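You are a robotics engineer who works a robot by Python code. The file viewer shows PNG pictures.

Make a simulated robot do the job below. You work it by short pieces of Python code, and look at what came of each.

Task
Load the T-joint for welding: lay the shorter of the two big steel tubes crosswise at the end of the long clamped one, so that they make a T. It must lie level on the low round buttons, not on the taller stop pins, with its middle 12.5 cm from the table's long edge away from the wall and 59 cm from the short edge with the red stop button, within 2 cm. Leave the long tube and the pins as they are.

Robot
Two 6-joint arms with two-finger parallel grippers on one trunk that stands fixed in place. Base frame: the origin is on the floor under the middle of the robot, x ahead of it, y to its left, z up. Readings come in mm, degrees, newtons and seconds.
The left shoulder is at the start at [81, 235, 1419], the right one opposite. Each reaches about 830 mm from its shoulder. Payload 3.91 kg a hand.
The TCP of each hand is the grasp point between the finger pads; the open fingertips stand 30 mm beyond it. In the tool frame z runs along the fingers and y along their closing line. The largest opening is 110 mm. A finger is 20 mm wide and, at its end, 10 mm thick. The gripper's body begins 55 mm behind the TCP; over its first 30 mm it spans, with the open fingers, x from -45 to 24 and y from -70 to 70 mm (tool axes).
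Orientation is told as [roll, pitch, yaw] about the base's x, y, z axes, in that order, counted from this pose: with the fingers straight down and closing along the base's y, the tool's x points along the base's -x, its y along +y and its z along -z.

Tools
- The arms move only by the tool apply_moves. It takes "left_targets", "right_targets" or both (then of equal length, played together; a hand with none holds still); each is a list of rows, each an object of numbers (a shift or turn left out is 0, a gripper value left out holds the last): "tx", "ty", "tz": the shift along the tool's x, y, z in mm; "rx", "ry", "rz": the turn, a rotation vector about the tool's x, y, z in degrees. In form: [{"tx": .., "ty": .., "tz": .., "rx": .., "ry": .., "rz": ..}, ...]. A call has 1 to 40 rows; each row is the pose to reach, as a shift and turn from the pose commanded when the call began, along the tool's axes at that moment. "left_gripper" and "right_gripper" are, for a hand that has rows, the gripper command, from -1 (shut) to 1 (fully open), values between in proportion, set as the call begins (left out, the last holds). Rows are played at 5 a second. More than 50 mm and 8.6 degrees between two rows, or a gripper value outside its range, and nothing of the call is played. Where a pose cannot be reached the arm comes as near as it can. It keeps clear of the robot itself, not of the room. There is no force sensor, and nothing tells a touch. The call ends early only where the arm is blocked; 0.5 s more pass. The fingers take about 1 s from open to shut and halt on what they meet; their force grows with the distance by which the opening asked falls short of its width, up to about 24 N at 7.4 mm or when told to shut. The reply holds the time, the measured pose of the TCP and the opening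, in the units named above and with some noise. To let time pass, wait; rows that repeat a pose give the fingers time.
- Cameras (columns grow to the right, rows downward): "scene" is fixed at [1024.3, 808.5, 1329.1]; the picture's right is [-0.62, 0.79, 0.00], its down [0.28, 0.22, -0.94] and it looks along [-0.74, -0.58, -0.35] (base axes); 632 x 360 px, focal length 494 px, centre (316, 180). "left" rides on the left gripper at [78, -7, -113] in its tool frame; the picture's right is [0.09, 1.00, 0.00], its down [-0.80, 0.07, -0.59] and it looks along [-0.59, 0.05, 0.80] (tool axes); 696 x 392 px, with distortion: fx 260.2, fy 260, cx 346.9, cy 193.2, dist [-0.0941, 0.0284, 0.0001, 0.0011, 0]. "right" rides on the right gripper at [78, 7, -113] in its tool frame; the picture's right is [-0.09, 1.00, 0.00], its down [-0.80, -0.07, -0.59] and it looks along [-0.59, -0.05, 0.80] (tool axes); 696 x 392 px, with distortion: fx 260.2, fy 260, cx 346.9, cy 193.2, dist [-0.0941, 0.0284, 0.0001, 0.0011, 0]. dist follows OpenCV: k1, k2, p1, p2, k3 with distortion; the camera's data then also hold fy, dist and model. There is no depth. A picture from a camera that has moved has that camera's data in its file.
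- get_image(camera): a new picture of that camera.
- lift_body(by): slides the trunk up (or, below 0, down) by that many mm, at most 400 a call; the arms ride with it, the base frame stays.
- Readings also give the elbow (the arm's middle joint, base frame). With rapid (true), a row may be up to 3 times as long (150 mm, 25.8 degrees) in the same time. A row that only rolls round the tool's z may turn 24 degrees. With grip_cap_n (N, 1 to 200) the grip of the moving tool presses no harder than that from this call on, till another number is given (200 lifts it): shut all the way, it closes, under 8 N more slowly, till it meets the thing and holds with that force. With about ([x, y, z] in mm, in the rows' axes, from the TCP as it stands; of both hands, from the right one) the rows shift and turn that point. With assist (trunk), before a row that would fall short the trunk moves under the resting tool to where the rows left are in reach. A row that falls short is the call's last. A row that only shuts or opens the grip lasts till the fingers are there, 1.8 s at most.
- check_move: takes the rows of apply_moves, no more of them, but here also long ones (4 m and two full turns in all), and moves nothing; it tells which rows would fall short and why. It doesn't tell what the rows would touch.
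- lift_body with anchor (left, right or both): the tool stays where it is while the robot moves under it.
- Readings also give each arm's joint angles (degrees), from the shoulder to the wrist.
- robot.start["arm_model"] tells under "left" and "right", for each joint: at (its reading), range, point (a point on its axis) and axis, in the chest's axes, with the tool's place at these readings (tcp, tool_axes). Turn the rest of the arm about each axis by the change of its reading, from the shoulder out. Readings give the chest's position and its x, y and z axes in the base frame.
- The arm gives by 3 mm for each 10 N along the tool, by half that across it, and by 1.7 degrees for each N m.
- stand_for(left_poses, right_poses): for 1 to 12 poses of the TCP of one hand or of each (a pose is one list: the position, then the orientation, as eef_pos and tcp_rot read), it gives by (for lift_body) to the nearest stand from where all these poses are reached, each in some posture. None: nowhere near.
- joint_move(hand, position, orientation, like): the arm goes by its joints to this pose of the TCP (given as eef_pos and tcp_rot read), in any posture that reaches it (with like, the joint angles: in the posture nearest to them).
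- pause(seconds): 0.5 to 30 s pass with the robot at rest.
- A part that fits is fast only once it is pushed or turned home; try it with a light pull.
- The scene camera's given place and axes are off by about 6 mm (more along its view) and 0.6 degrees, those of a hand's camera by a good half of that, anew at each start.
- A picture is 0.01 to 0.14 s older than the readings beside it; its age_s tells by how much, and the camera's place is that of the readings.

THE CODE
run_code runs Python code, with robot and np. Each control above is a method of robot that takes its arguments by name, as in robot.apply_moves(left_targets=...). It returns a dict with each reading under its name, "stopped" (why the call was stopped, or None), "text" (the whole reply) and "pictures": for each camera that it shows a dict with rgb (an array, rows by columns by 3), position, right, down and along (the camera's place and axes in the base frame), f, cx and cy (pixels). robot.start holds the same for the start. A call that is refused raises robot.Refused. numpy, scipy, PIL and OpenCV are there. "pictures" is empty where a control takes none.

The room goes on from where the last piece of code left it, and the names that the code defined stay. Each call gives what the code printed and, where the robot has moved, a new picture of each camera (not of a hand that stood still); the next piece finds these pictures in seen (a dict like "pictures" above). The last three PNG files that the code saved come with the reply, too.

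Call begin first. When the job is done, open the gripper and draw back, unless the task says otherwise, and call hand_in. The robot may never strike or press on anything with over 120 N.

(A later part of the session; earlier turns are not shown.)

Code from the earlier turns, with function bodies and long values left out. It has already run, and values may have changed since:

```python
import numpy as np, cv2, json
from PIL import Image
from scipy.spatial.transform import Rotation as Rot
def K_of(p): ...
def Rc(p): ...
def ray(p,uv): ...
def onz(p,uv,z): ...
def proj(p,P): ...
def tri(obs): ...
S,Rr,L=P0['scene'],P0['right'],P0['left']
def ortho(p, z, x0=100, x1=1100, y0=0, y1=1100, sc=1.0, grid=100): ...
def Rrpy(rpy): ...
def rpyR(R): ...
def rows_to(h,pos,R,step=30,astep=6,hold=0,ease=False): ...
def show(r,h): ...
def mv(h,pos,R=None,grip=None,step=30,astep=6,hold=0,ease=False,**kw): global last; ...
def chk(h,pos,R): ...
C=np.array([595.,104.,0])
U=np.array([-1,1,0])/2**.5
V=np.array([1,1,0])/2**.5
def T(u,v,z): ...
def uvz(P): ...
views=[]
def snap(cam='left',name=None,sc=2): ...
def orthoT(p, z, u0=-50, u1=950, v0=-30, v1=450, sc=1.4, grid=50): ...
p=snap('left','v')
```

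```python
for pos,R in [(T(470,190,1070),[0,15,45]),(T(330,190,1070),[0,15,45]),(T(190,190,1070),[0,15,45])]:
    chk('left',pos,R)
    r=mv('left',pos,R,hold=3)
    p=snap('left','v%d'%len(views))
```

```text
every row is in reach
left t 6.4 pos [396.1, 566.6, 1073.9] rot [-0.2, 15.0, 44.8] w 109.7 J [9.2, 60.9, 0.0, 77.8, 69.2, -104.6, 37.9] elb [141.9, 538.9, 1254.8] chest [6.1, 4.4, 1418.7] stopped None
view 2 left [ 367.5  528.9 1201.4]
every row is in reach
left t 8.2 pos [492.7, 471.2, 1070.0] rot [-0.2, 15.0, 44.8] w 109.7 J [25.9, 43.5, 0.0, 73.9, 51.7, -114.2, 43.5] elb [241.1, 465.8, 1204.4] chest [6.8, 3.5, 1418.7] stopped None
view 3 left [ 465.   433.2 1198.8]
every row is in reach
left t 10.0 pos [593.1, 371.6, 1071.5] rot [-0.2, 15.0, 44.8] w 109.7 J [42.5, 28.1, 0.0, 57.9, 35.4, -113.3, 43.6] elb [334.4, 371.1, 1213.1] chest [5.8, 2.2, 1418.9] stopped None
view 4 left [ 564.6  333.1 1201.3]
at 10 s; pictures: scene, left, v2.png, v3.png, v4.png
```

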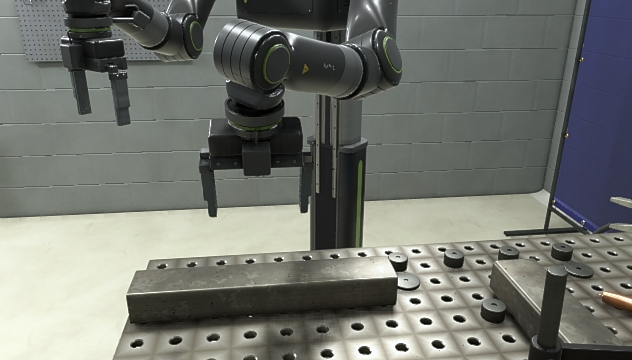

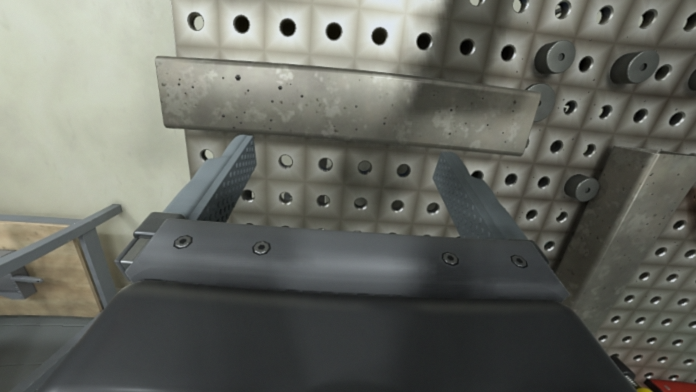

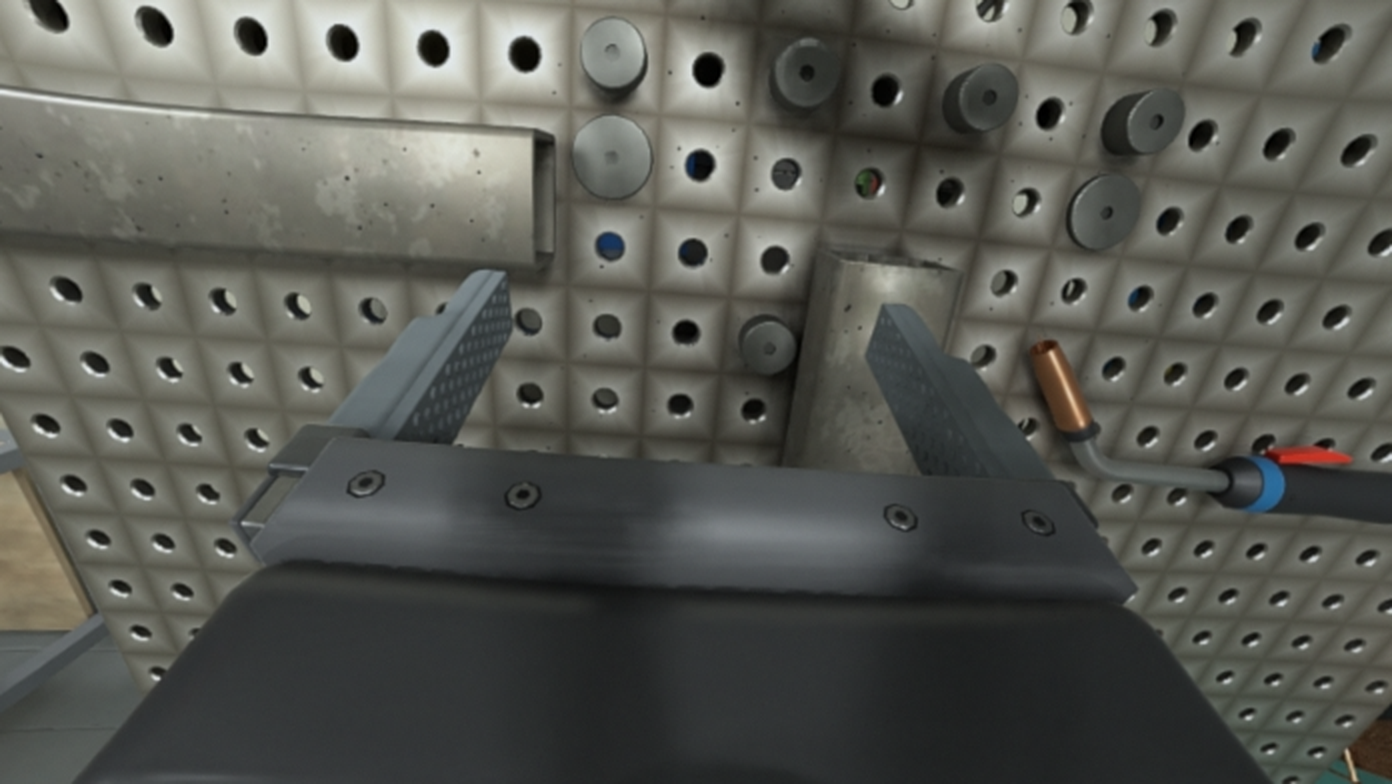

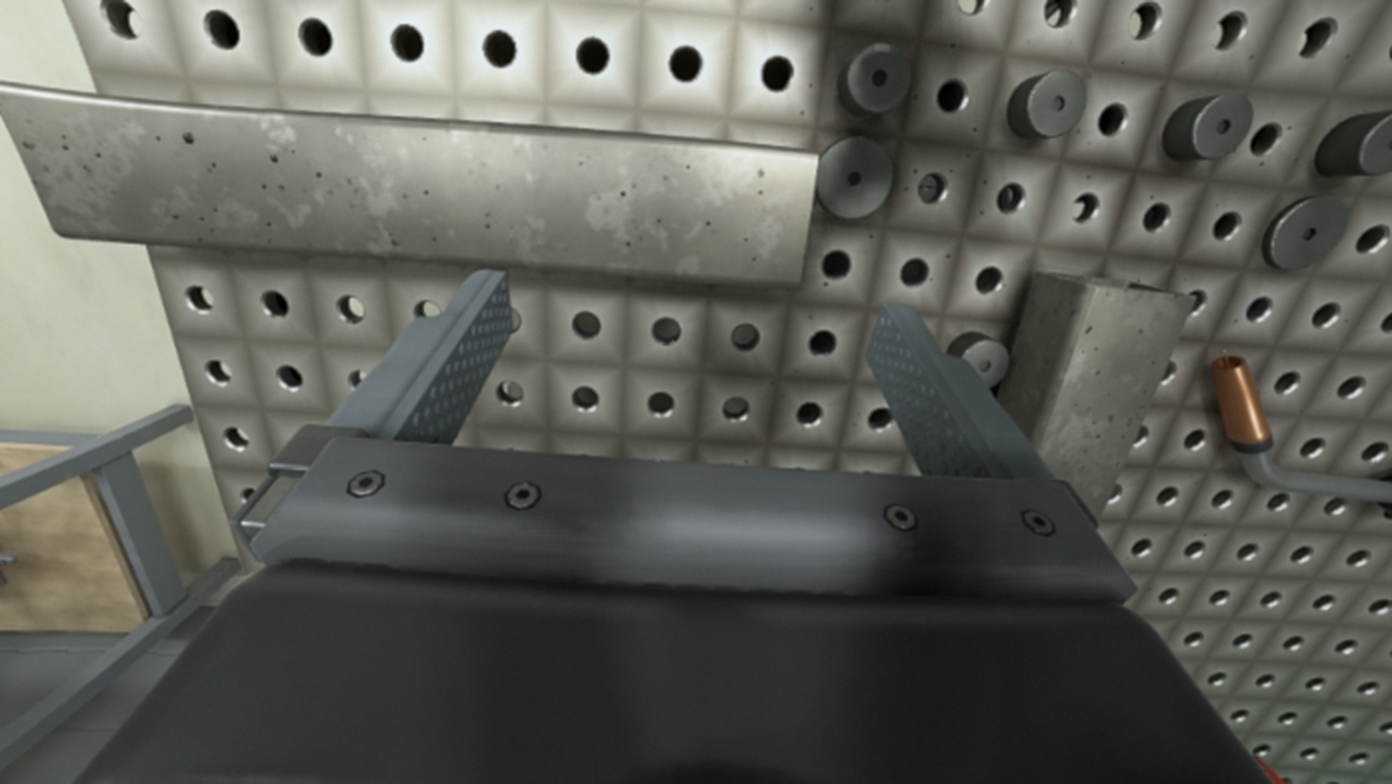

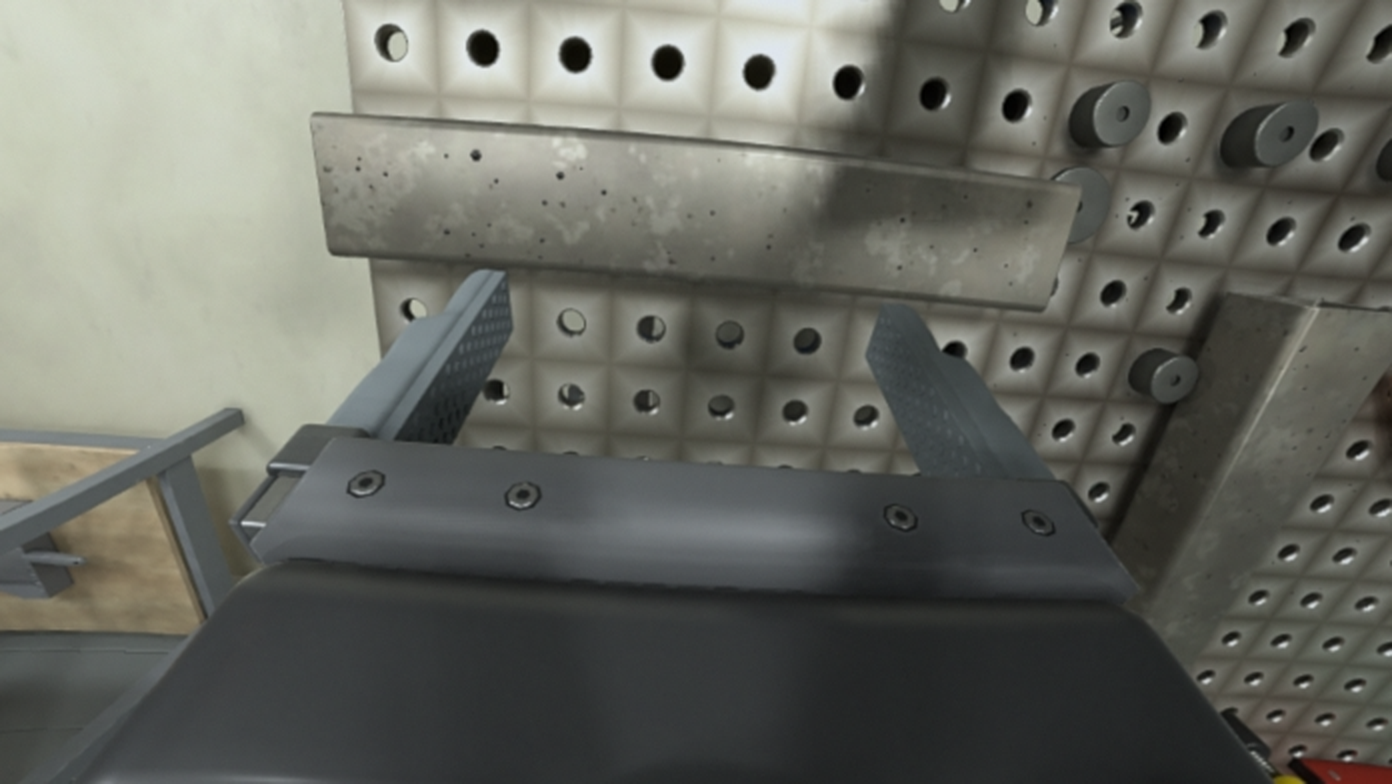

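```python
from scipy.optimize import least_squares
from scipy import ndimage as ndi
# table frame: right-handed (v,u,z) -> I keep coordinates as (u,v,z) and map by matrix
def Tmat(C_,yaw,tilt=(0,0)):
    a=np.radians(yaw); Vv=np.array([np.cos(a),np.sin(a),0]); Uu=np.array([-np.sin(a),np.cos(a),0])
    M=np.c_[Uu,Vv,[0,0,1]]
    M=Rot.from_rotvec([tilt[0],tilt[1],0],degrees=True).as_matrix()@M
    return np.array(C_,float),M
TF=Tmat(T(-6,4.5,884),45)
def tb(P,TF_=None):
    c,M=TF_ or TF; return np.array(P,float)@M.T+c
def bt(P,TF_=None):
    c,M=TF_ or TF; return (np.array(P,float)-c)@M
# gripper mask (open) in left camera
mask=np.full((392,696),255,np.uint8)
cv2.fillPoly(mask,[np.array([(0,392),(60,330),(112,262),(130,212),(165,205),(205,155),(235,130),(258,130),(260,165),(232,219),(455,233),(428,178),(438,148),(458,148),(490,178),(530,236),(548,240),(575,295),(640,392)])],0)
ang=np.linspace(0,2*np.pi,48,endpoint=False)
def patch(p,u,v,z,half=16,sc=4):
    g=np.arange(-half,half+1e-6,1/sc)
    uu,vv=np.meshgrid(u+g,v+g)
    P=tb(np.c_[uu.ravel(),vv.ravel(),np.full(uu.size,z)])
    uv=proj(p,P)
    gray=cv2.cvtColor(p['rgb'],cv2.COLOR_RGB2GRAY).astype('f4')
    return cv2.remap(gray,uv[:,0].reshape(uu.shape).astype('f4'),uv[:,1].reshape(uu.shape).astype('f4'),cv2.INTER_CUBIC),g
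def find_holes(p,msk=mask,search=6,r=8.3,minpx=3.5):
    out=[]
    H,W=p['rgb'].shape[:2]
    for u in range(25,1200,50):
        for v in range(25,800,50):
            P=tb([u,v,0]); q=(P-p['position'])@Rc(p)
            if q[2]<10 or np.hypot(q[0],q[1])/q[2]>1.6: continue
            ring=proj(p,tb(np.c_[u+12*np.cos(ang),v+12*np.sin(ang),0*ang]))
            if ring.min()<1 or ring[:,0].max()>W-2 or ring[:,1].max()>H-2: continue
            if msk is not None and msk[ring[:,1].astype(int),ring[:,0].astype(int)].min()==0: continue
            c=ring.mean(0)
            if np.linalg.norm(ring-c,axis=1).min()*8/12<minpx: continue
            im,g=patch(p,u,v,0,half=18)
            gy,gx=np.gradient(ndi.gaussian_filter(im,1.5))
            o=np.arange(-search,search+.01,0.25); du,dv=np.meshgrid(o,o)
            X=(du[...,None]+r*np.cos(ang)+18)*4; Y=(dv[...,None]+r*np.sin(ang)+18)*4
            G=ndi.map_coordinates(gx,[Y,X],order=1)*np.cos(ang)+ndi.map_coordinates(gy,[Y,X],order=1)*np.sin(ang)
            sc_=np.sqrt(np.abs(G)).mean(-1)
            i=np.unravel_index(sc_.argmax(),sc_.shape)
            frac=(G[i]>1.5).mean()
            out.append((u,v,du[i],dv[i],sc_[i],frac,*proj(p,tb([u+du[i],v+dv[i],0]))[0]))
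    return np.array(out)
Hs=[find_holes(p) for p in views]
for H in Hs:
    g=H[H[:,5]>0.8]
    print(len(H),len(g),np.median(g[:,2:4],0),g[:,2:4].std(0))
print(Hs[2][Hs[2][:,5]>0.8])
```

```text
62 39 [ 0.8 -2.2] [1.1 1. ]
87 54 [-0.8 -0.8] [1.5 0.7]
87 45 [ 0.2 -2.2] [2.2 1.4]
70 29 [ 0.8 -1.8] [1.8 1.1]
62 24 [-0.5 -2.1] [1.4 0.8]
[[ 25.  325.    0.5  -4.8   2.7   1.   23.  211.1]
 [ 25.  375.    0.8  -4.8   2.5   1.   37.1 241.1]
 [ 25.  425.    0.8  -4.8   2.4   1.   49.4 268.2]
 [ 75.  225.    1.5  -3.8   2.8   1.   33.8 144.3]
 [ 75.  275.    1.   -4.2   2.9   1.   47.7 180.7]
 [ 75.  325.    1.   -4.5   2.8   1.   60.2 213.6]
 [ 75.  375.    0.8  -4.8   2.5   1.   71.3 243.2]
 [175.   75.    1.5  -3.2   3.8   1.   77.2  12.6]
 [225.   75.    1.2  -2.8   4.    1.  124.9  17.7]
 [275.   75.    1.5  -2.8   4.2   1.  170.8  20.7]
 [275.  225.    2.2  -3.2   2.7   1.  186.7 154.8]
 [325.   75.    1.8  -2.2   4.4   1.  216.4  23.7]
 [375.   75.    1.5  -2.    4.3   1.  261.9  26.7]
 [375.  275.    0.8  -3.8   2.9   1.  264.5 196.2]
 [425.  175.    1.5  -2.2   3.3   1.  304.7 122.8]
 [425.  225.    1.2  -3.    3.    1.  303.4 162.7]
 [425.  275.    0.5  -3.5   3.    1.  302.  199. ]
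 [475.   75.    1.   -1.5   4.2   1.  353.6  34.4]
 [475.  125.    0.8  -1.8   4.    1.  349.4  82.2]
 [475.  175.    1.   -2.2   3.6   1.  346.1 125.9]
 [475.  225.    0.5  -2.8   3.2   1.  342.5 165.7]
 [475.  275.    0.2  -3.2   2.9   1.  339.5 201.7]
 [525.  125.    0.2  -1.5   3.6   1.  392.3  86.4]
 [525.  175.    0.   -2.2   3.5   1.  386.5 129.3]
 [525.  275.   -0.8  -3.    2.5   1.  376.  204.3]
 [575.   75.    0.   -1.    2.8   1.  442.   44.7]
 [575.  125.   -0.5  -1.2   2.6   1.  433.7  91. ]
 [625.  125.   -0.8  -1.    2.8   1.  473.9  95.9]
 [675.   75.   -1.   -0.5   3.4   1.  524.   56.4]
 [675.  175.   -2.   -1.5   2.9   1.  500.9 140.9]
 [725.  175.   -2.2  -1.5   3.    1.  536.  144.6]
 [775.   75.   -2.2   0.    3.    1.  600.2  67.1]
 [775.  125.   -2.8  -0.5   2.9   1.  583.7 109.9]
 [775.  175.   -3.   -1.2   2.7   1.  569.3 148.4]
 [775.  225.   -3.2  -2.2   2.6   1.  556.2 183.2]
 [825.   25.   -3.    1.2   2.5   1.  663.6  22. ]
 [825.   75.   -3.    0.    2.8   1.  638.3  71.2]
 [825.  125.   -3.2  -0.8   2.7   1.  618.7 113.7]
 [825.  175.   -3.8  -1.2   2.6   1.  601.8 151.7]
 [825.  225.   -4.5  -2.    2.4   1.  586.7 185.9]
 [825.  275.   -4.8  -2.8   2.4   1.  573.  217.1]
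 [825.  325.   -5.2  -3.2   2.1   1.  560.1 245.7]
 [875.  125.   -4.2  -0.5   2.6   1.  653.8 117.3]
 [875.  175.   -5.   -1.    2.5   1.  633.9 154.9]
 [875.  225.   -5.   -2.    2.5   1.  617.3 188.4]]
at 10 s; pictures: none, as the robot has not moved
```

```python
def corr(p,x):
    # x: rotvec(deg, camera axes), shift (camera axes)
    q=dict(p); R=Rc(p)
    Rn=R@Rot.from_rotvec(x[:3],degrees=True).as_matrix()
    q['right'],q['down'],q['along']=Rn.T; q['position']=np.array(p['position'])+R@x[3:6]
    return q
def pnp(p,H,thr=0.8):
    g=H[H[:,5]>thr]
    P=tb(np.c_[g[:,:2],np.zeros(len(g))])
    f=lambda x:(proj(corr(p,x),P)-g[:,6:8]).ravel()
    o=least_squares(f,np.zeros(6),loss='soft_l1',f_scale=0.3)
    return corr(p,o.x),o.x,np.sqrt(np.mean(o.fun**2)),len(g)
np.set_printoptions(precision=2,suppress=True,linewidth=160)
for p,H in zip(views,Hs):
    q,x,e,n=pnp(p,H); print(x,e,n,q['position']-p['position'])
def joint(vs,Hs_):
    def f(x):
        tf=Tmat(x[6:9],x[9]); out=[]
        for i,(p,H) in enumerate(zip(vs,Hs_)):
            g=H[H[:,5]>0.8]; P=tb(np.c_[g[:,:2],np.zeros(len(g))],tf)
            e=x[10+6*i:16+6*i]
            out+=list((proj(corr(corr(p,x[:6]),e),P)-g[:,6:8]).ravel()/0.25)
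            out+=list(e[:3]/0.08)+list(e[3:]/0.5)
        out+=list(x[:3]/0.35)+list(x[3:6]/2.5)
        return np.array(out)
    x0=np.r_[np.zeros(6),TF[0],45,np.zeros(6*len(vs))]
    o=least_squares(f,x0,loss='soft_l1',f_scale=2)
    cov=np.linalg.inv(o.jac.T@o.jac)
    print('handeye',o.x[:6],'table',o.x[6:10],'sd',np.sqrt(np.diag(cov))[:10]); print(o.x[10:].reshape(-1,6))
    return o.x
xj=joint(views,Hs)
```

```text
[ 0.09  0.33 -0.17 -3.1   2.57  0.48] 0.2526133811744412 39 [ 4.   -0.09  0.68]
[-0.03  0.41  0.01 -2.89  0.88 -0.95] 0.2731164094659914 54 [ 2.53 -1.51  1.15]
[-0.17  0.34 -0.13 -2.38  1.79 -1.74] 0.21708107163320445 45 [ 2.52 -0.78  2.23]
[-0.23  0.4  -0.15 -3.27  1.14 -1.59] 0.18794680877705341 29 [ 2.83 -1.77  1.84]
[-0.23  0.26 -0.07 -1.88  1.4  -0.92] 0.22965092980535232 24 [ 2.08 -0.5   1.33]
handeye [-0.1   0.33 -0.06  0.02 -1.79  0.94] table [598.34 102.69 881.    44.96] sd [0.05 0.05 0.1  2.5  2.65 2.46 2.64 2.62 2.5  0.1 ]
[[ 0.1  -0.01 -0.06 -0.38  0.38  1.11]
 [ 0.07  0.06  0.11 -0.11 -0.62  0.07]
 [-0.06 -0.01 -0.03  0.33  0.22 -0.73]
 [-0.05  0.05 -0.05 -0.46 -0.11 -0.47]
 [-0.05 -0.07  0.04  0.7   0.    0.24]]
at 10 s; pictures: none, as the robot has not moved
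```

```python
for pos,R in [(T(230,170,1050),[0,0,0]),(T(300,160,1040),[0,0,-45]),(T(190,160,1020),[0,0,-45])]:
    chk('left',pos,R)
    r=mv('left',pos,R,hold=3)
    p=snap('left','v%d'%len(views))
```

```text
every row is in reach
left t 12.2 pos [549.4, 384.3, 1050.6] rot [-0.1, 0.2, -0.2] w 109.7 J [28.3, 28.4, 0.0, 81.8, 28.5, -110.0, 3.0] elb [267.0, 391.1, 1162.4] chest [5.7, 2.0, 1418.9] stopped None
view 5 left [ 471.9  377.3 1164.7]
every row is in reach
left t 14.5 pos [494.5, 427.2, 1041.0] rot [0.2, -0.2, -45.2] w 109.7 J [18.3, 36.3, 0.0, 90.4, 36.9, -107.5, -40.3] elb [205.1, 435.5, 1159.2] chest [6.4, 2.6, 1420.2] stopped None
view 6 left [ 432.5  477.  1154.2]
every row is in reach
left t 16.2 pos [572.3, 350.0, 1020.0] rot [0.0, 0.2, -45.2] w 109.7 J [30.5, 21.7, 0.0, 75.3, 21.2, -105.6, -43.1] elb [283.2, 350.2, 1149.7] chest [6.6, 2.3, 1420.2] stopped None
view 7 left [ 510.   400.8 1132.8]
at 16 s; pictures: scene, left, v5.png, v6.png, v7.png
```

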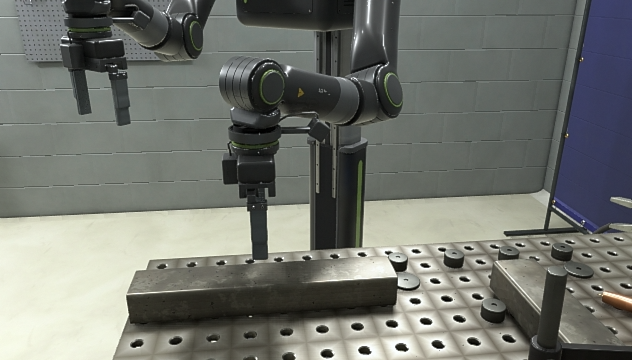

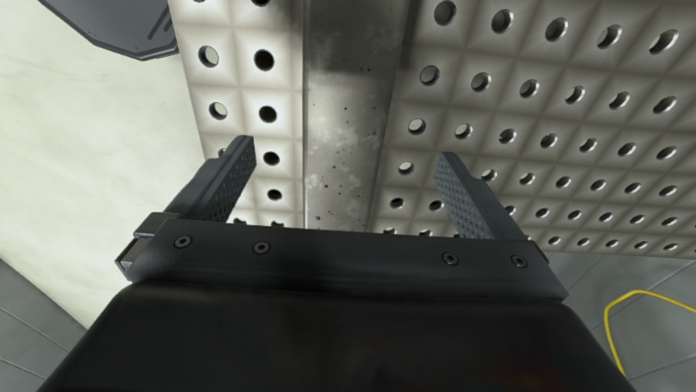

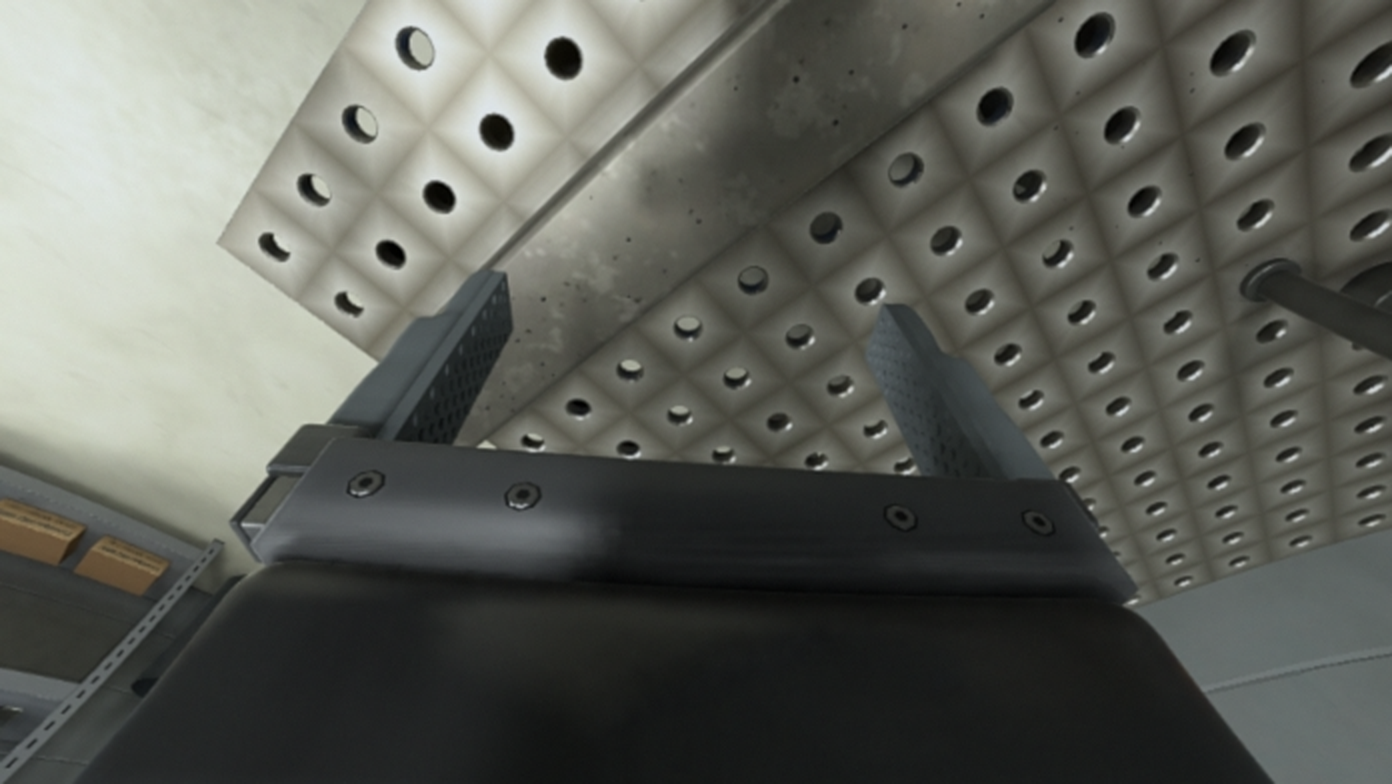

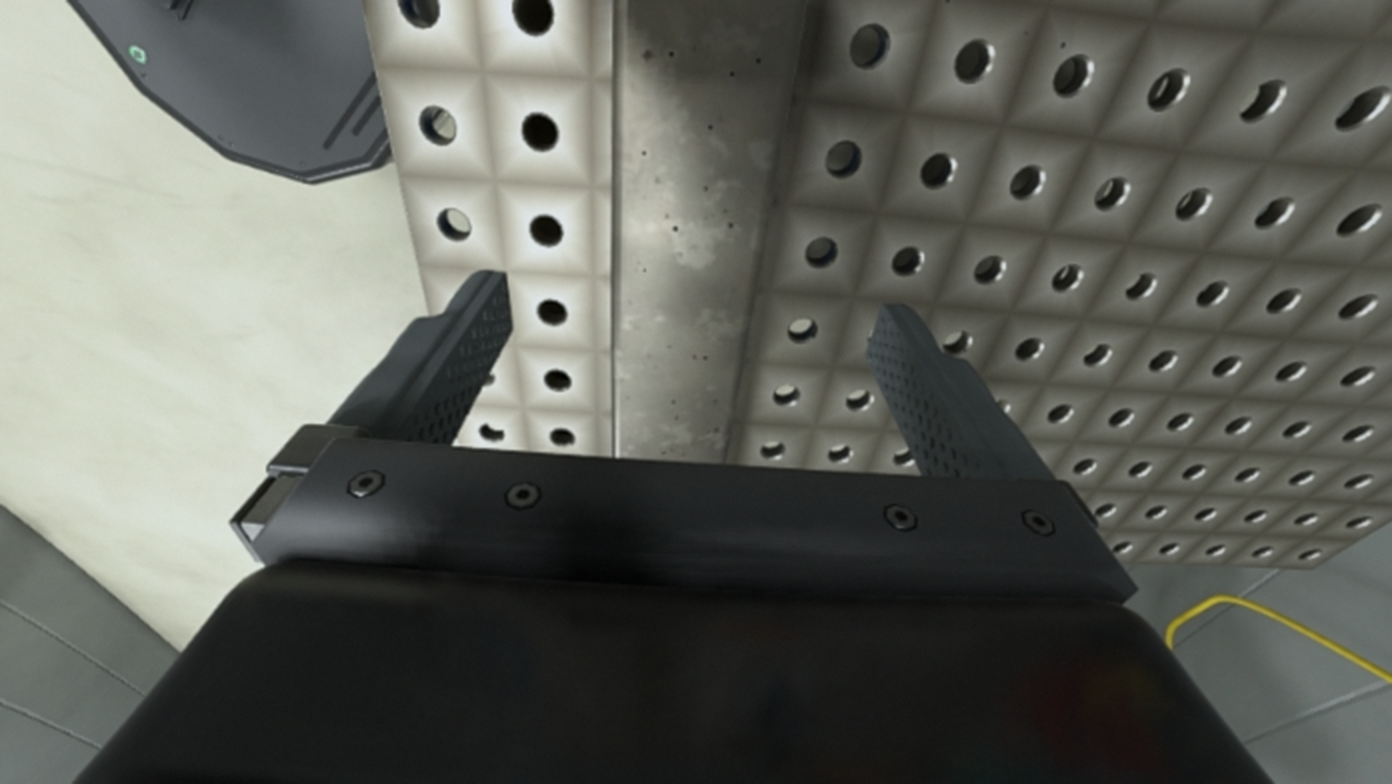

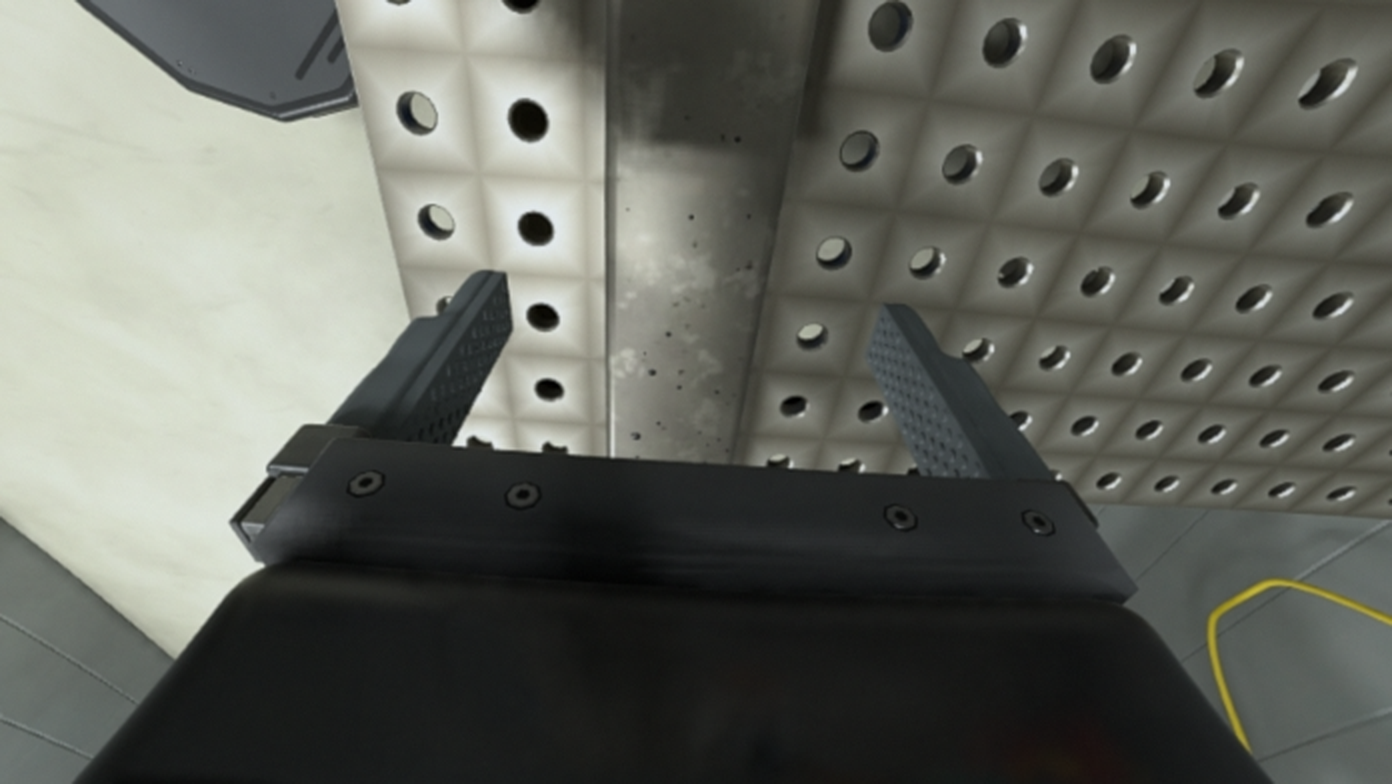

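```python
HE=xj[:6]; TF=Tmat(xj[6:9],xj[9])
allv=views+[L]
Hs=[find_holes(corr(p,HE)) for p in allv]
for H in Hs:
    g=H[H[:,5]>0.8]; print(len(H),len(g),np.median(g[:,2:4],0),g[:,2:4].std(0))
xj=joint(allv,Hs)
HE=xj[:6]; TF=Tmat(xj[6:9],xj[9])
cv_=[]
for p,H in zip(allv,Hs):
    q,x,e,n=pnp(corr(p,HE),H); print(x,round(e,2),n); cv_.append(q)
# scene camera
Hsn=find_holes(S,None,search=9,minpx=2.0)
g=Hsn[Hsn[:,5]>0.7]; print(g)
```

```text
63 44 [0.88 0.  ] [1.08 0.39]
89 63 [-0.75  1.  ] [0.63 0.66]
88 49 [-0.5 -0.5] [0.81 0.56]
72 32 [0.12 0.  ] [0.5  0.35]
61 23 [-0.5 -0.5] [0.37 0.24]
48 23 [2.5  0.25] [0.35 0.33]
44 24 [4.   2.75] [0.43 0.47]
40 15 [6.   2.75] [0.18 0.7 ]
58 29 [ 3.25 -0.25] [0.52 0.53]
handeye [-0.1   0.37 -0.08  0.05  1.55  3.1 ] table [600.9  105.83 880.37  44.98] sd [0.04 0.05 0.08 0.52 1.23 2.02 0.55 0.67 2.33 0.09]
[[ 0.13 -0.02 -0.08 -0.37  0.3   1.21]
 [ 0.07  0.06  0.1  -0.18 -0.7  -0.17]
 [-0.   -0.03 -0.04  0.43  0.53 -0.87]
 [-0.03  0.04 -0.05 -0.43 -0.05 -0.56]
 [-0.04 -0.05  0.03  0.58  0.12  0.08]
 [-0.04  0.04 -0.    0.05 -0.48  0.43]
 [ 0.06  0.01  0.1  -0.07 -0.79 -0.03]
 [-0.05  0.02 -0.02 -0.25  0.9   0.38]
 [-0.07 -0.05 -0.03  0.29  0.19 -0.15]]
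[ 0.19 -0.02 -0.08 -0.34  0.65  1.25] 0.24 44
[ 0.07  0.07  0.1  -0.21 -0.73 -0.17] 0.26 63
[ 0.02 -0.04 -0.04  0.49  0.66 -0.87] 0.23 49
[-0.08  0.03 -0.05 -0.42 -0.29 -0.65] 0.19 32
[-0.08 -0.08  0.02  0.82 -0.05 -0.11] 0.22 23
[-0.15  0.07  0.01 -0.1  -1.07  0.31] 0.27 23
[-0.    0.    0.12 -0.04 -1.19 -0.11] 0.3 24
[ 0.05  0.08 -0.01 -0.54  1.32  0.67] 0.23 15
[-0.11 -0.08 -0.05  0.53  0.05 -0.37] 0.24 29
[[ 25.   225.    -6.    -8.25   3.28   0.98 136.22 343.01]
 [ 75.   225.    -3.75  -6.75   3.31   1.   175.15 340.75]
 [125.   225.    -2.    -8.5    3.     0.98 213.39 337.02]
 [175.   225.    -1.    -8.     3.5    1.   250.28 334.45]
 [225.   225.    -0.5   -8.5    3.72   1.   286.22 331.48]
 [275.   225.     0.75  -8.5    3.3    1.   322.11 328.75]
 [325.   225.     0.5   -7.75   2.45   0.92 356.5  326.47]
 [375.   225.     2.    -8.5    3.38   1.   391.33 323.48]
 [375.   275.     1.5   -8.     3.73   0.98 400.66 346.66]
 [425.   175.     3.25  -9.     3.94   1.   415.03 300.88]
 [425.   225.     3.    -8.25   3.62   0.96 425.44 321.  ]
 [425.   275.     2.25  -7.     3.39   1.   437.08 344.19]
 [475.    75.     2.75  -9.     2.41   0.88 425.05 265.96]
 [475.   125.     3.    -9.     3.29   1.   434.93 281.4 ]
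 [475.   175.     3.75  -9.     3.47   1.   446.29 298.66]
 [475.   225.     3.    -8.25   2.84   0.94 458.32 318.5 ]
 [475.   275.     3.25  -7.5    3.05   1.   472.72 341.03]
 [525.   125.     3.25  -9.     2.86   1.   463.95 279.45]
 [525.   175.     3.5   -9.     2.76   1.   476.65 296.49]
 [525.   275.     3.75  -7.     3.43   1.   507.72 338.42]
 [575.    75.     4.25  -9.     2.     0.77 480.33 262.46]
 [725.   175.     7.25  -9.     2.68   0.96 596.64 287.94]
 [775.   125.     7.75  -9.     2.34   1.   605.13 269.98]]
at 16 s; pictures: none, as the robot has not moved
```

```python
q,x,e,n=pnp(S,Hsn,0.9); print(x,e,n)
for it in range(2):
    Hsn=find_holes(q,None,search=4,minpx=1.8)
    q,x,e,n=pnp(q,Hsn,0.85); print(x,e,n)
SC=q; print(SC['position'],SC['along'])
def scene(p): 
    q=dict(SC); q['rgb']=p['rgb']; return q
def crop(p,box,sc,name=None,pts=None,lines=None,gamma=1):
    x0,y0,x1,y1=box
    im=p['rgb'][y0:y1,x0:x1]
    if gamma!=1: im=(255*(im/255.)**gamma).astype('u1')
    im=cv2.resize(im,None,fx=sc,fy=sc,interpolation=cv2.INTER_CUBIC)
    f=lambda uv:((np.array(uv)-[x0,y0]+0.5)*sc-0.5)
    for x in range((x0//10+1)*10,x1,10):
        c=int(f([x,0])[0]); cv2.line(im,(c,0),(c,6),(255,255,0),1); cv2.putText(im,str(x),(c-12,18),0,0.35,(255,255,0),1)
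    for y in range((y0//10+1)*10,y1,10):
        c=int(f([0,y])[1]); cv2.line(im,(0,c),(6,c),(255,255,0),1); cv2.putText(im,str(y),(8,c+4),0,0.35,(255,255,0),1)
    if lines:
        for Ln in lines:
            uv=f(proj(p,tb(Ln)))
            if np.abs(uv).max()<2e4: cv2.polylines(im,[np.round(uv*16).astype('i4')],False,(255,0,0),1,cv2.LINE_AA,4)
    if name: Image.fromarray(im).save(name+'.png')
    return im
crop(cv_[1],(130,10,400,210),5,'c1')
crop(cv_[0],(130,80,400,240),5,'c0')
crop(scene(S),(370,230,610,350),6,'cs')
```

```text
[ 0.14  0.04 -0.    0.54  8.09  3.57] 0.3242574300121622 21
[-0.26  0.32 -0.08 -3.89 -2.31  3.53] 0.2740076007590754 38
[ 0.01  0.   -0.    0.01  0.11  0.04] 0.2579551030976404 38
[1022.76  803.04 1321.07] [-0.74 -0.57 -0.36]
at 16 s; pictures: c1.png, c0.png, cs.png
```

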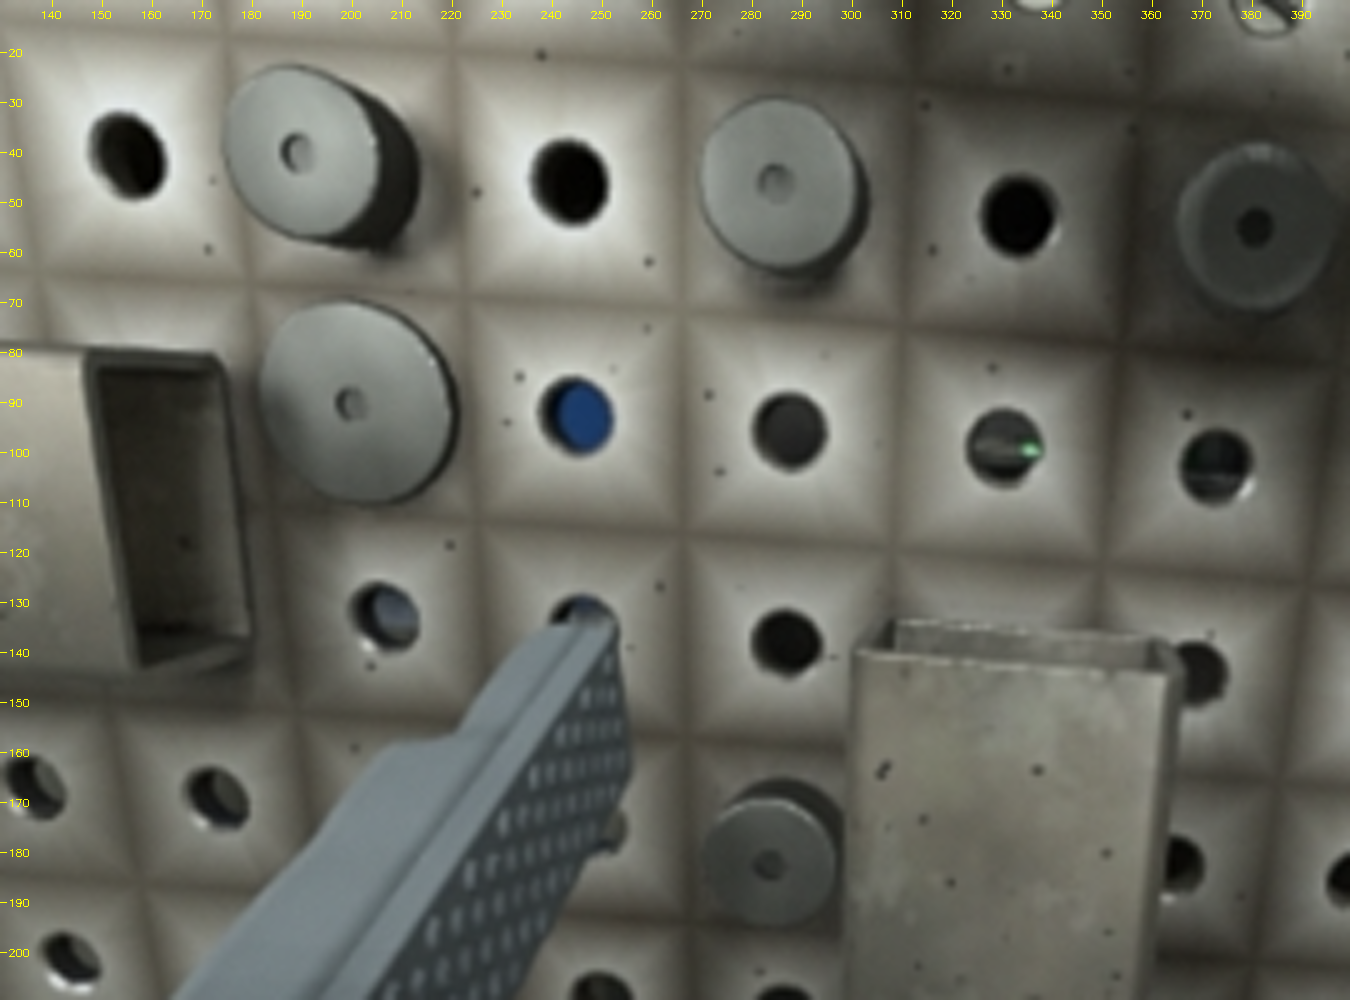

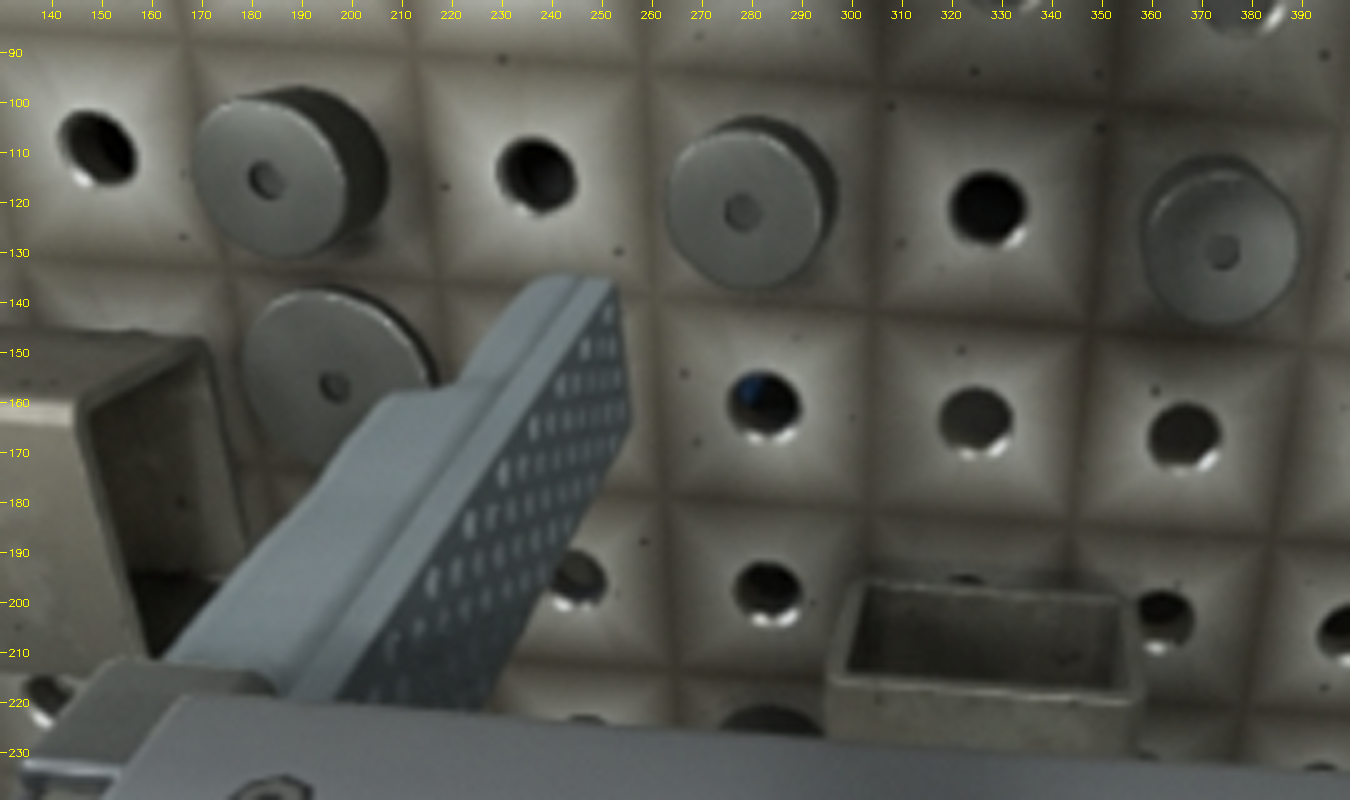

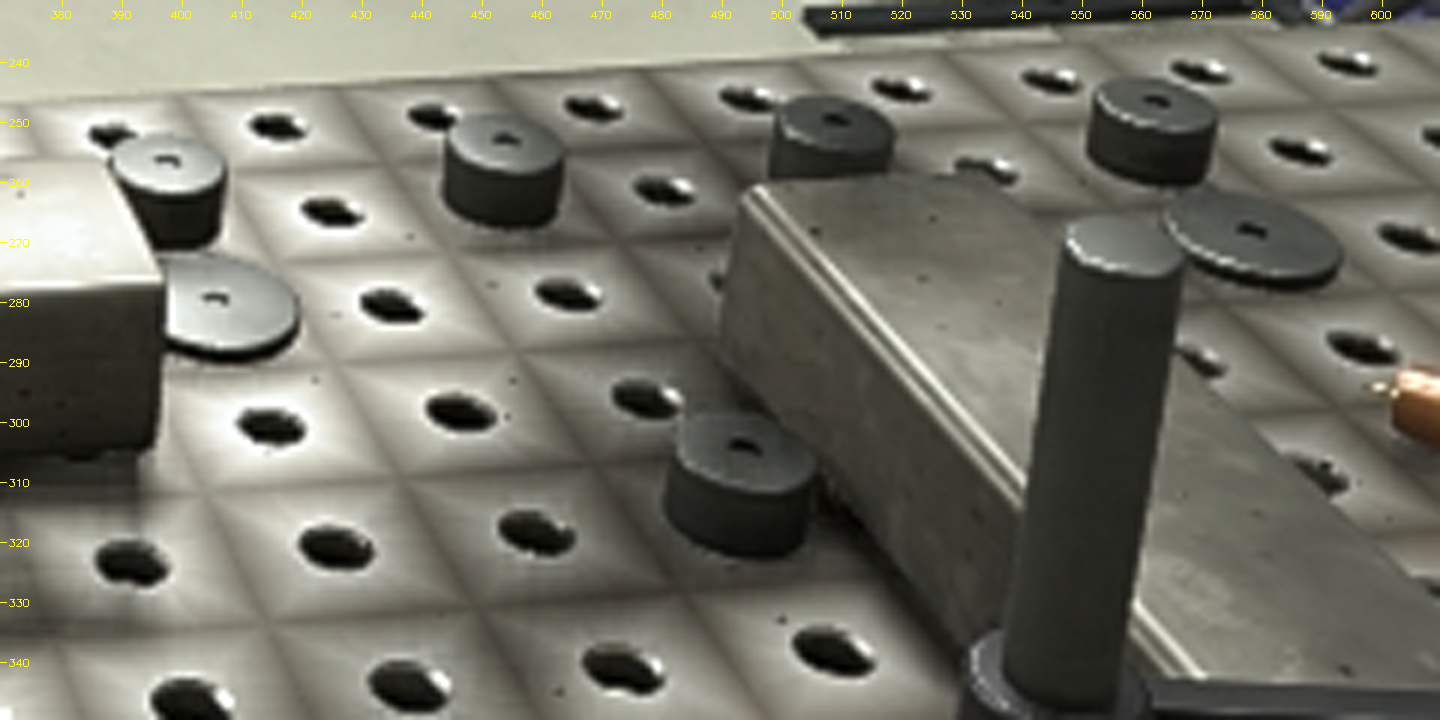

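```python
def cp(X,Y,x0,y0,sc): return ((X+.5)/sc-.5+x0,(Y+.5)/sc-.5+y0)
c1=lambda X,Y:(cv_[1],cp(X,Y,130,10,5)); c0=lambda X,Y:(cv_[0],cp(X,Y,130,80,5)); cs=lambda X,Y:(SC,cp(X,Y,370,230,6))
def trit(name,obs):
    X,res=tri(obs); print(name,bt(X),[list(np.round(r,1)) for r in np.array(res).tolist()]); return bt(X)
def ont(o,z): return bt(onz(o[0],o[1],TF[0][2]+z))
trit('pin425',[c1(298,152),c0(266,179),cs(168,161)])
trit('pin525',[c1(776,183),c0(743,212),cs(507,139)])
trit('pin625',[c1(1255,227),c0(1222,251),cs(836,119)])
trit('button425',[c1(351,403),c0(335,385),cs(216,298)])
trit('pinL',[c1(770,865),cs(743,445)])
print('button edge',[ont(c1(*a),4) for a in[(260,400),(455,410),(345,300),(365,505)]])
print('pin edge',[ont(c1(*a),24) for a in[(701,180),(858,190),(776,97),(780,269)]])
trit('long top L',[c1(856,648),c0(830,680),cs(748,188)])
trit('long top R',[c1(1172,673),c0(1135,700)])
trit('long bot L',[c1(893,620),c0(860,580)])
trit('long bot R',[c1(1160,640),c0(1120,597)])
trit('short top a',[c1(85,350),c0(76,402),cs(108,158)])
trit('short top b',[c1(137,668),cs(160,280)])
trit('short bot a',[c1(220,356),c0(203,340)])
trit('short bot b',[c1(252,648),cs(155,448)])
a=crop(cv_[4],(140,40,230,140),7);b=crop(cv_[4],(480,70,570,170),7)
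Image.fromarray(np.hstack([a,b])).save('c4.png')
crop(SC,(110,250,190,340),8,'cs2')
```

```text
pin425 [425.19  75.51  20.95] [[np.float64(0.4), np.float64(0.3)], [np.float64(0.2), np.float64(0.1)], [np.float64(-0.3), np.float64(-0.2)]]
pin525 [525.39  75.64  21.24] [[np.float64(0.3), np.float64(0.2)], [np.float64(-0.1), np.float64(-0.0)], [np.float64(-0.1), np.float64(-0.1)]]
pin625 [625.23  75.67  21.19] [[np.float64(0.2), np.float64(0.2)], [np.float64(-0.1), np.float64(-0.0)], [np.float64(-0.1), np.float64(-0.0)]]
button425 [425.25 125.4    7.11] [[np.float64(0.4), np.float64(0.2)], [np.float64(0.0), np.float64(0.0)], [np.float64(-0.2), np.float64(-0.1)]]
pinL [525.1  225.48  21.05] [[np.float64(-0.1), np.float64(-0.1)], [np.float64(0.1), np.float64(0.0)]]
button edge [array([401.42, 125.76,   4.  ]), array([447.78, 125.47,   4.  ]), array([423.71, 102.97,   4.  ]), array([424.5 , 148.24,   4.  ])]
pin edge [array([510.17,  76.25,  24.  ]), array([542.43,  75.92,  24.  ]), array([525.22,  59.77,  24.  ]), array([526.76,  92.24,  24.  ])]
long top L [549.68 165.52  55.55] [[np.float64(0.1), np.float64(0.6)], [np.float64(0.3), np.float64(-0.3)], [np.float64(-0.4), np.float64(-0.2)]]
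long top R [614.12 164.55  57.52] [[np.float64(0.3), np.float64(0.0)], [np.float64(-0.3), np.float64(-0.0)]]
long bot L [550.54 166.16   8.32] [[np.float64(-1.0), np.float64(-0.1)], [np.float64(0.9), np.float64(0.1)]]
long bot R [614.47 165.9    8.2 ] [[np.float64(-0.8), np.float64(-0.1)], [np.float64(0.7), np.float64(0.1)]]
short top a [393.85 117.39  48.68] [[np.float64(1.4), np.float64(0.6)], [np.float64(1.0), np.float64(0.4)], [np.float64(-1.1), np.float64(-0.8)]]
short top b [392.49 180.47  48.49] [[np.float64(-0.5), np.float64(-0.2)], [np.float64(0.3), np.float64(0.2)]]
short bot a [394.79 116.57   6.8 ] [[np.float64(0.1), np.float64(0.0)], [np.float64(-0.1), np.float64(0.0)]]
short bot b [392.13 184.66   3.15] [[np.float64(0.3), np.float64(0.1)], [np.float64(-0.2), np.float64(-0.1)]]
at 16 s; pictures: c4.png, cs2.png
```

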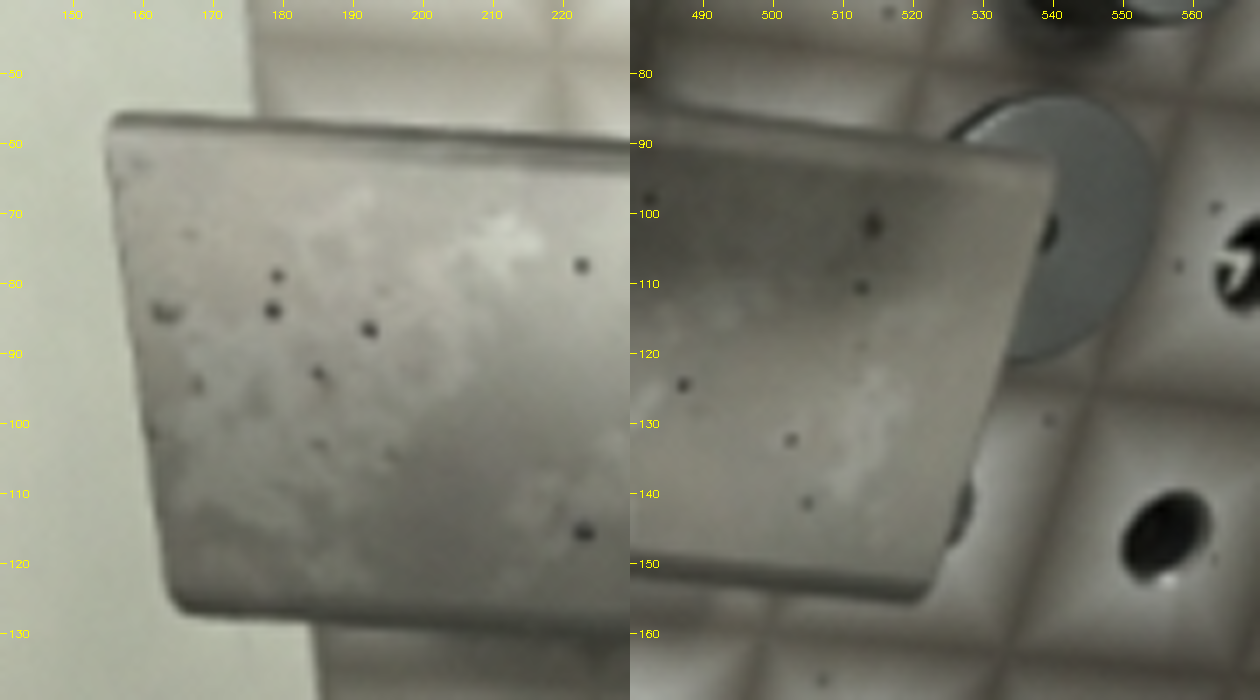

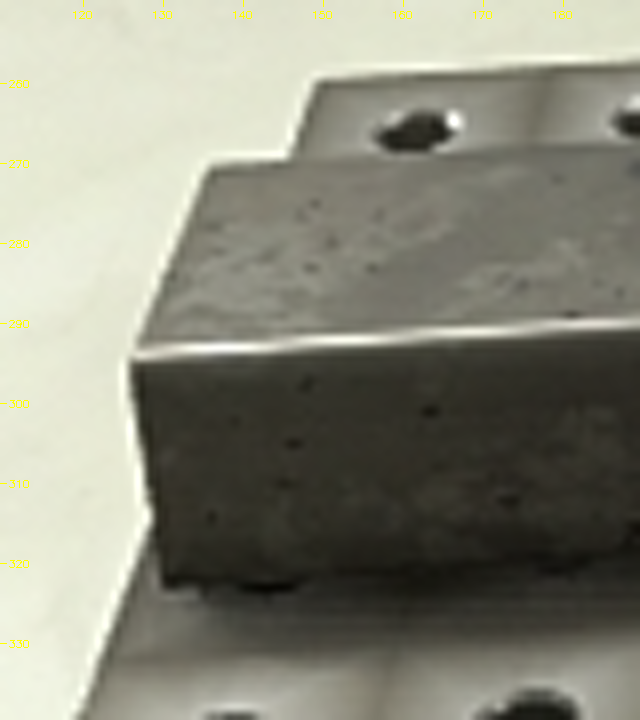

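```python
def rect(p,z,u0,u1,v0,v1,sc=3,grid=None):
    vs=np.arange(v1,v0,-1/sc); us=np.arange(u1,u0,-1/sc)
    Vv,Uu=np.meshgrid(vs,us,indexing='ij')
    P=tb(np.c_[Uu.ravel(),Vv.ravel(),np.full(Uu.size,z)])
    q=(P-np.array(p['position']))@Rc(p)
    ok=(q[:,2]>1)&(np.hypot(q[:,0],q[:,1])/np.maximum(q[:,2],1e-3)<1.9)
    uv=proj(p,P); uv[~ok]=-10
    im=cv2.remap(p['rgb'],uv[:,0].reshape(Vv.shape).astype('f4'),uv[:,1].reshape(Vv.shape).astype('f4'),cv2.INTER_CUBIC)
    if grid:
        for x in range(int(np.ceil(v0/grid))*grid,int(v1),grid):
            r=int(round((v1-x)*sc)); cv2.line(im,(0,r),(12,r),(255,255,0),1); cv2.putText(im,str(x),(14,r+4),0,0.4,(255,255,0),1)
        for y in range(int(np.ceil(u0/grid))*grid,int(u1),grid):
            c=int(round((u1-y)*sc)); cv2.line(im,(c,0),(c,12),(255,255,0),1); cv2.putText(im,str(y),(c-12,24),0,0.4,(255,255,0),1)
    return im
def hp(im):
    g=cv2.cvtColor(im,cv2.COLOR_RGB2GRAY).astype('f4'); g=ndi.gaussian_filter(g,1)-ndi.gaussian_filter(g,6); return (g-g.mean())/g.std()
for box,(i,j) in [((40,140,125,170),(3,4)),((270,380,125,170),(2,4)),((270,380,125,170),(1,3)),((555,610,175,215),(1,3))]:
    zs=np.arange(40,64,0.5)
    sc_=[(hp(rect(cv_[i],z,*box,sc=2))*hp(rect(cv_[j],z,*box,sc=2))).mean() for z in zs]
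    print(box,zs[np.argmax(sc_)],max(sc_))
Image.fromarray(np.vstack([rect(cv_[i],49,-30,430,90,210,3,20) for i in (4,3,7)])).save('r.png')
Image.fromarray(np.vstack([rect(cv_[1],z,380,780,40,260,3,20) for z in (55,21)])).save('r2.png')
```

```text
(40, 140, 125, 170) 50.5 0.9635125
(270, 380, 125, 170) 51.0 0.7999574
(270, 380, 125, 170) 51.5 0.95227057
(555, 610, 175, 215) 57.0 0.8504786
at 16 s; pictures: r.png, r2.png
```

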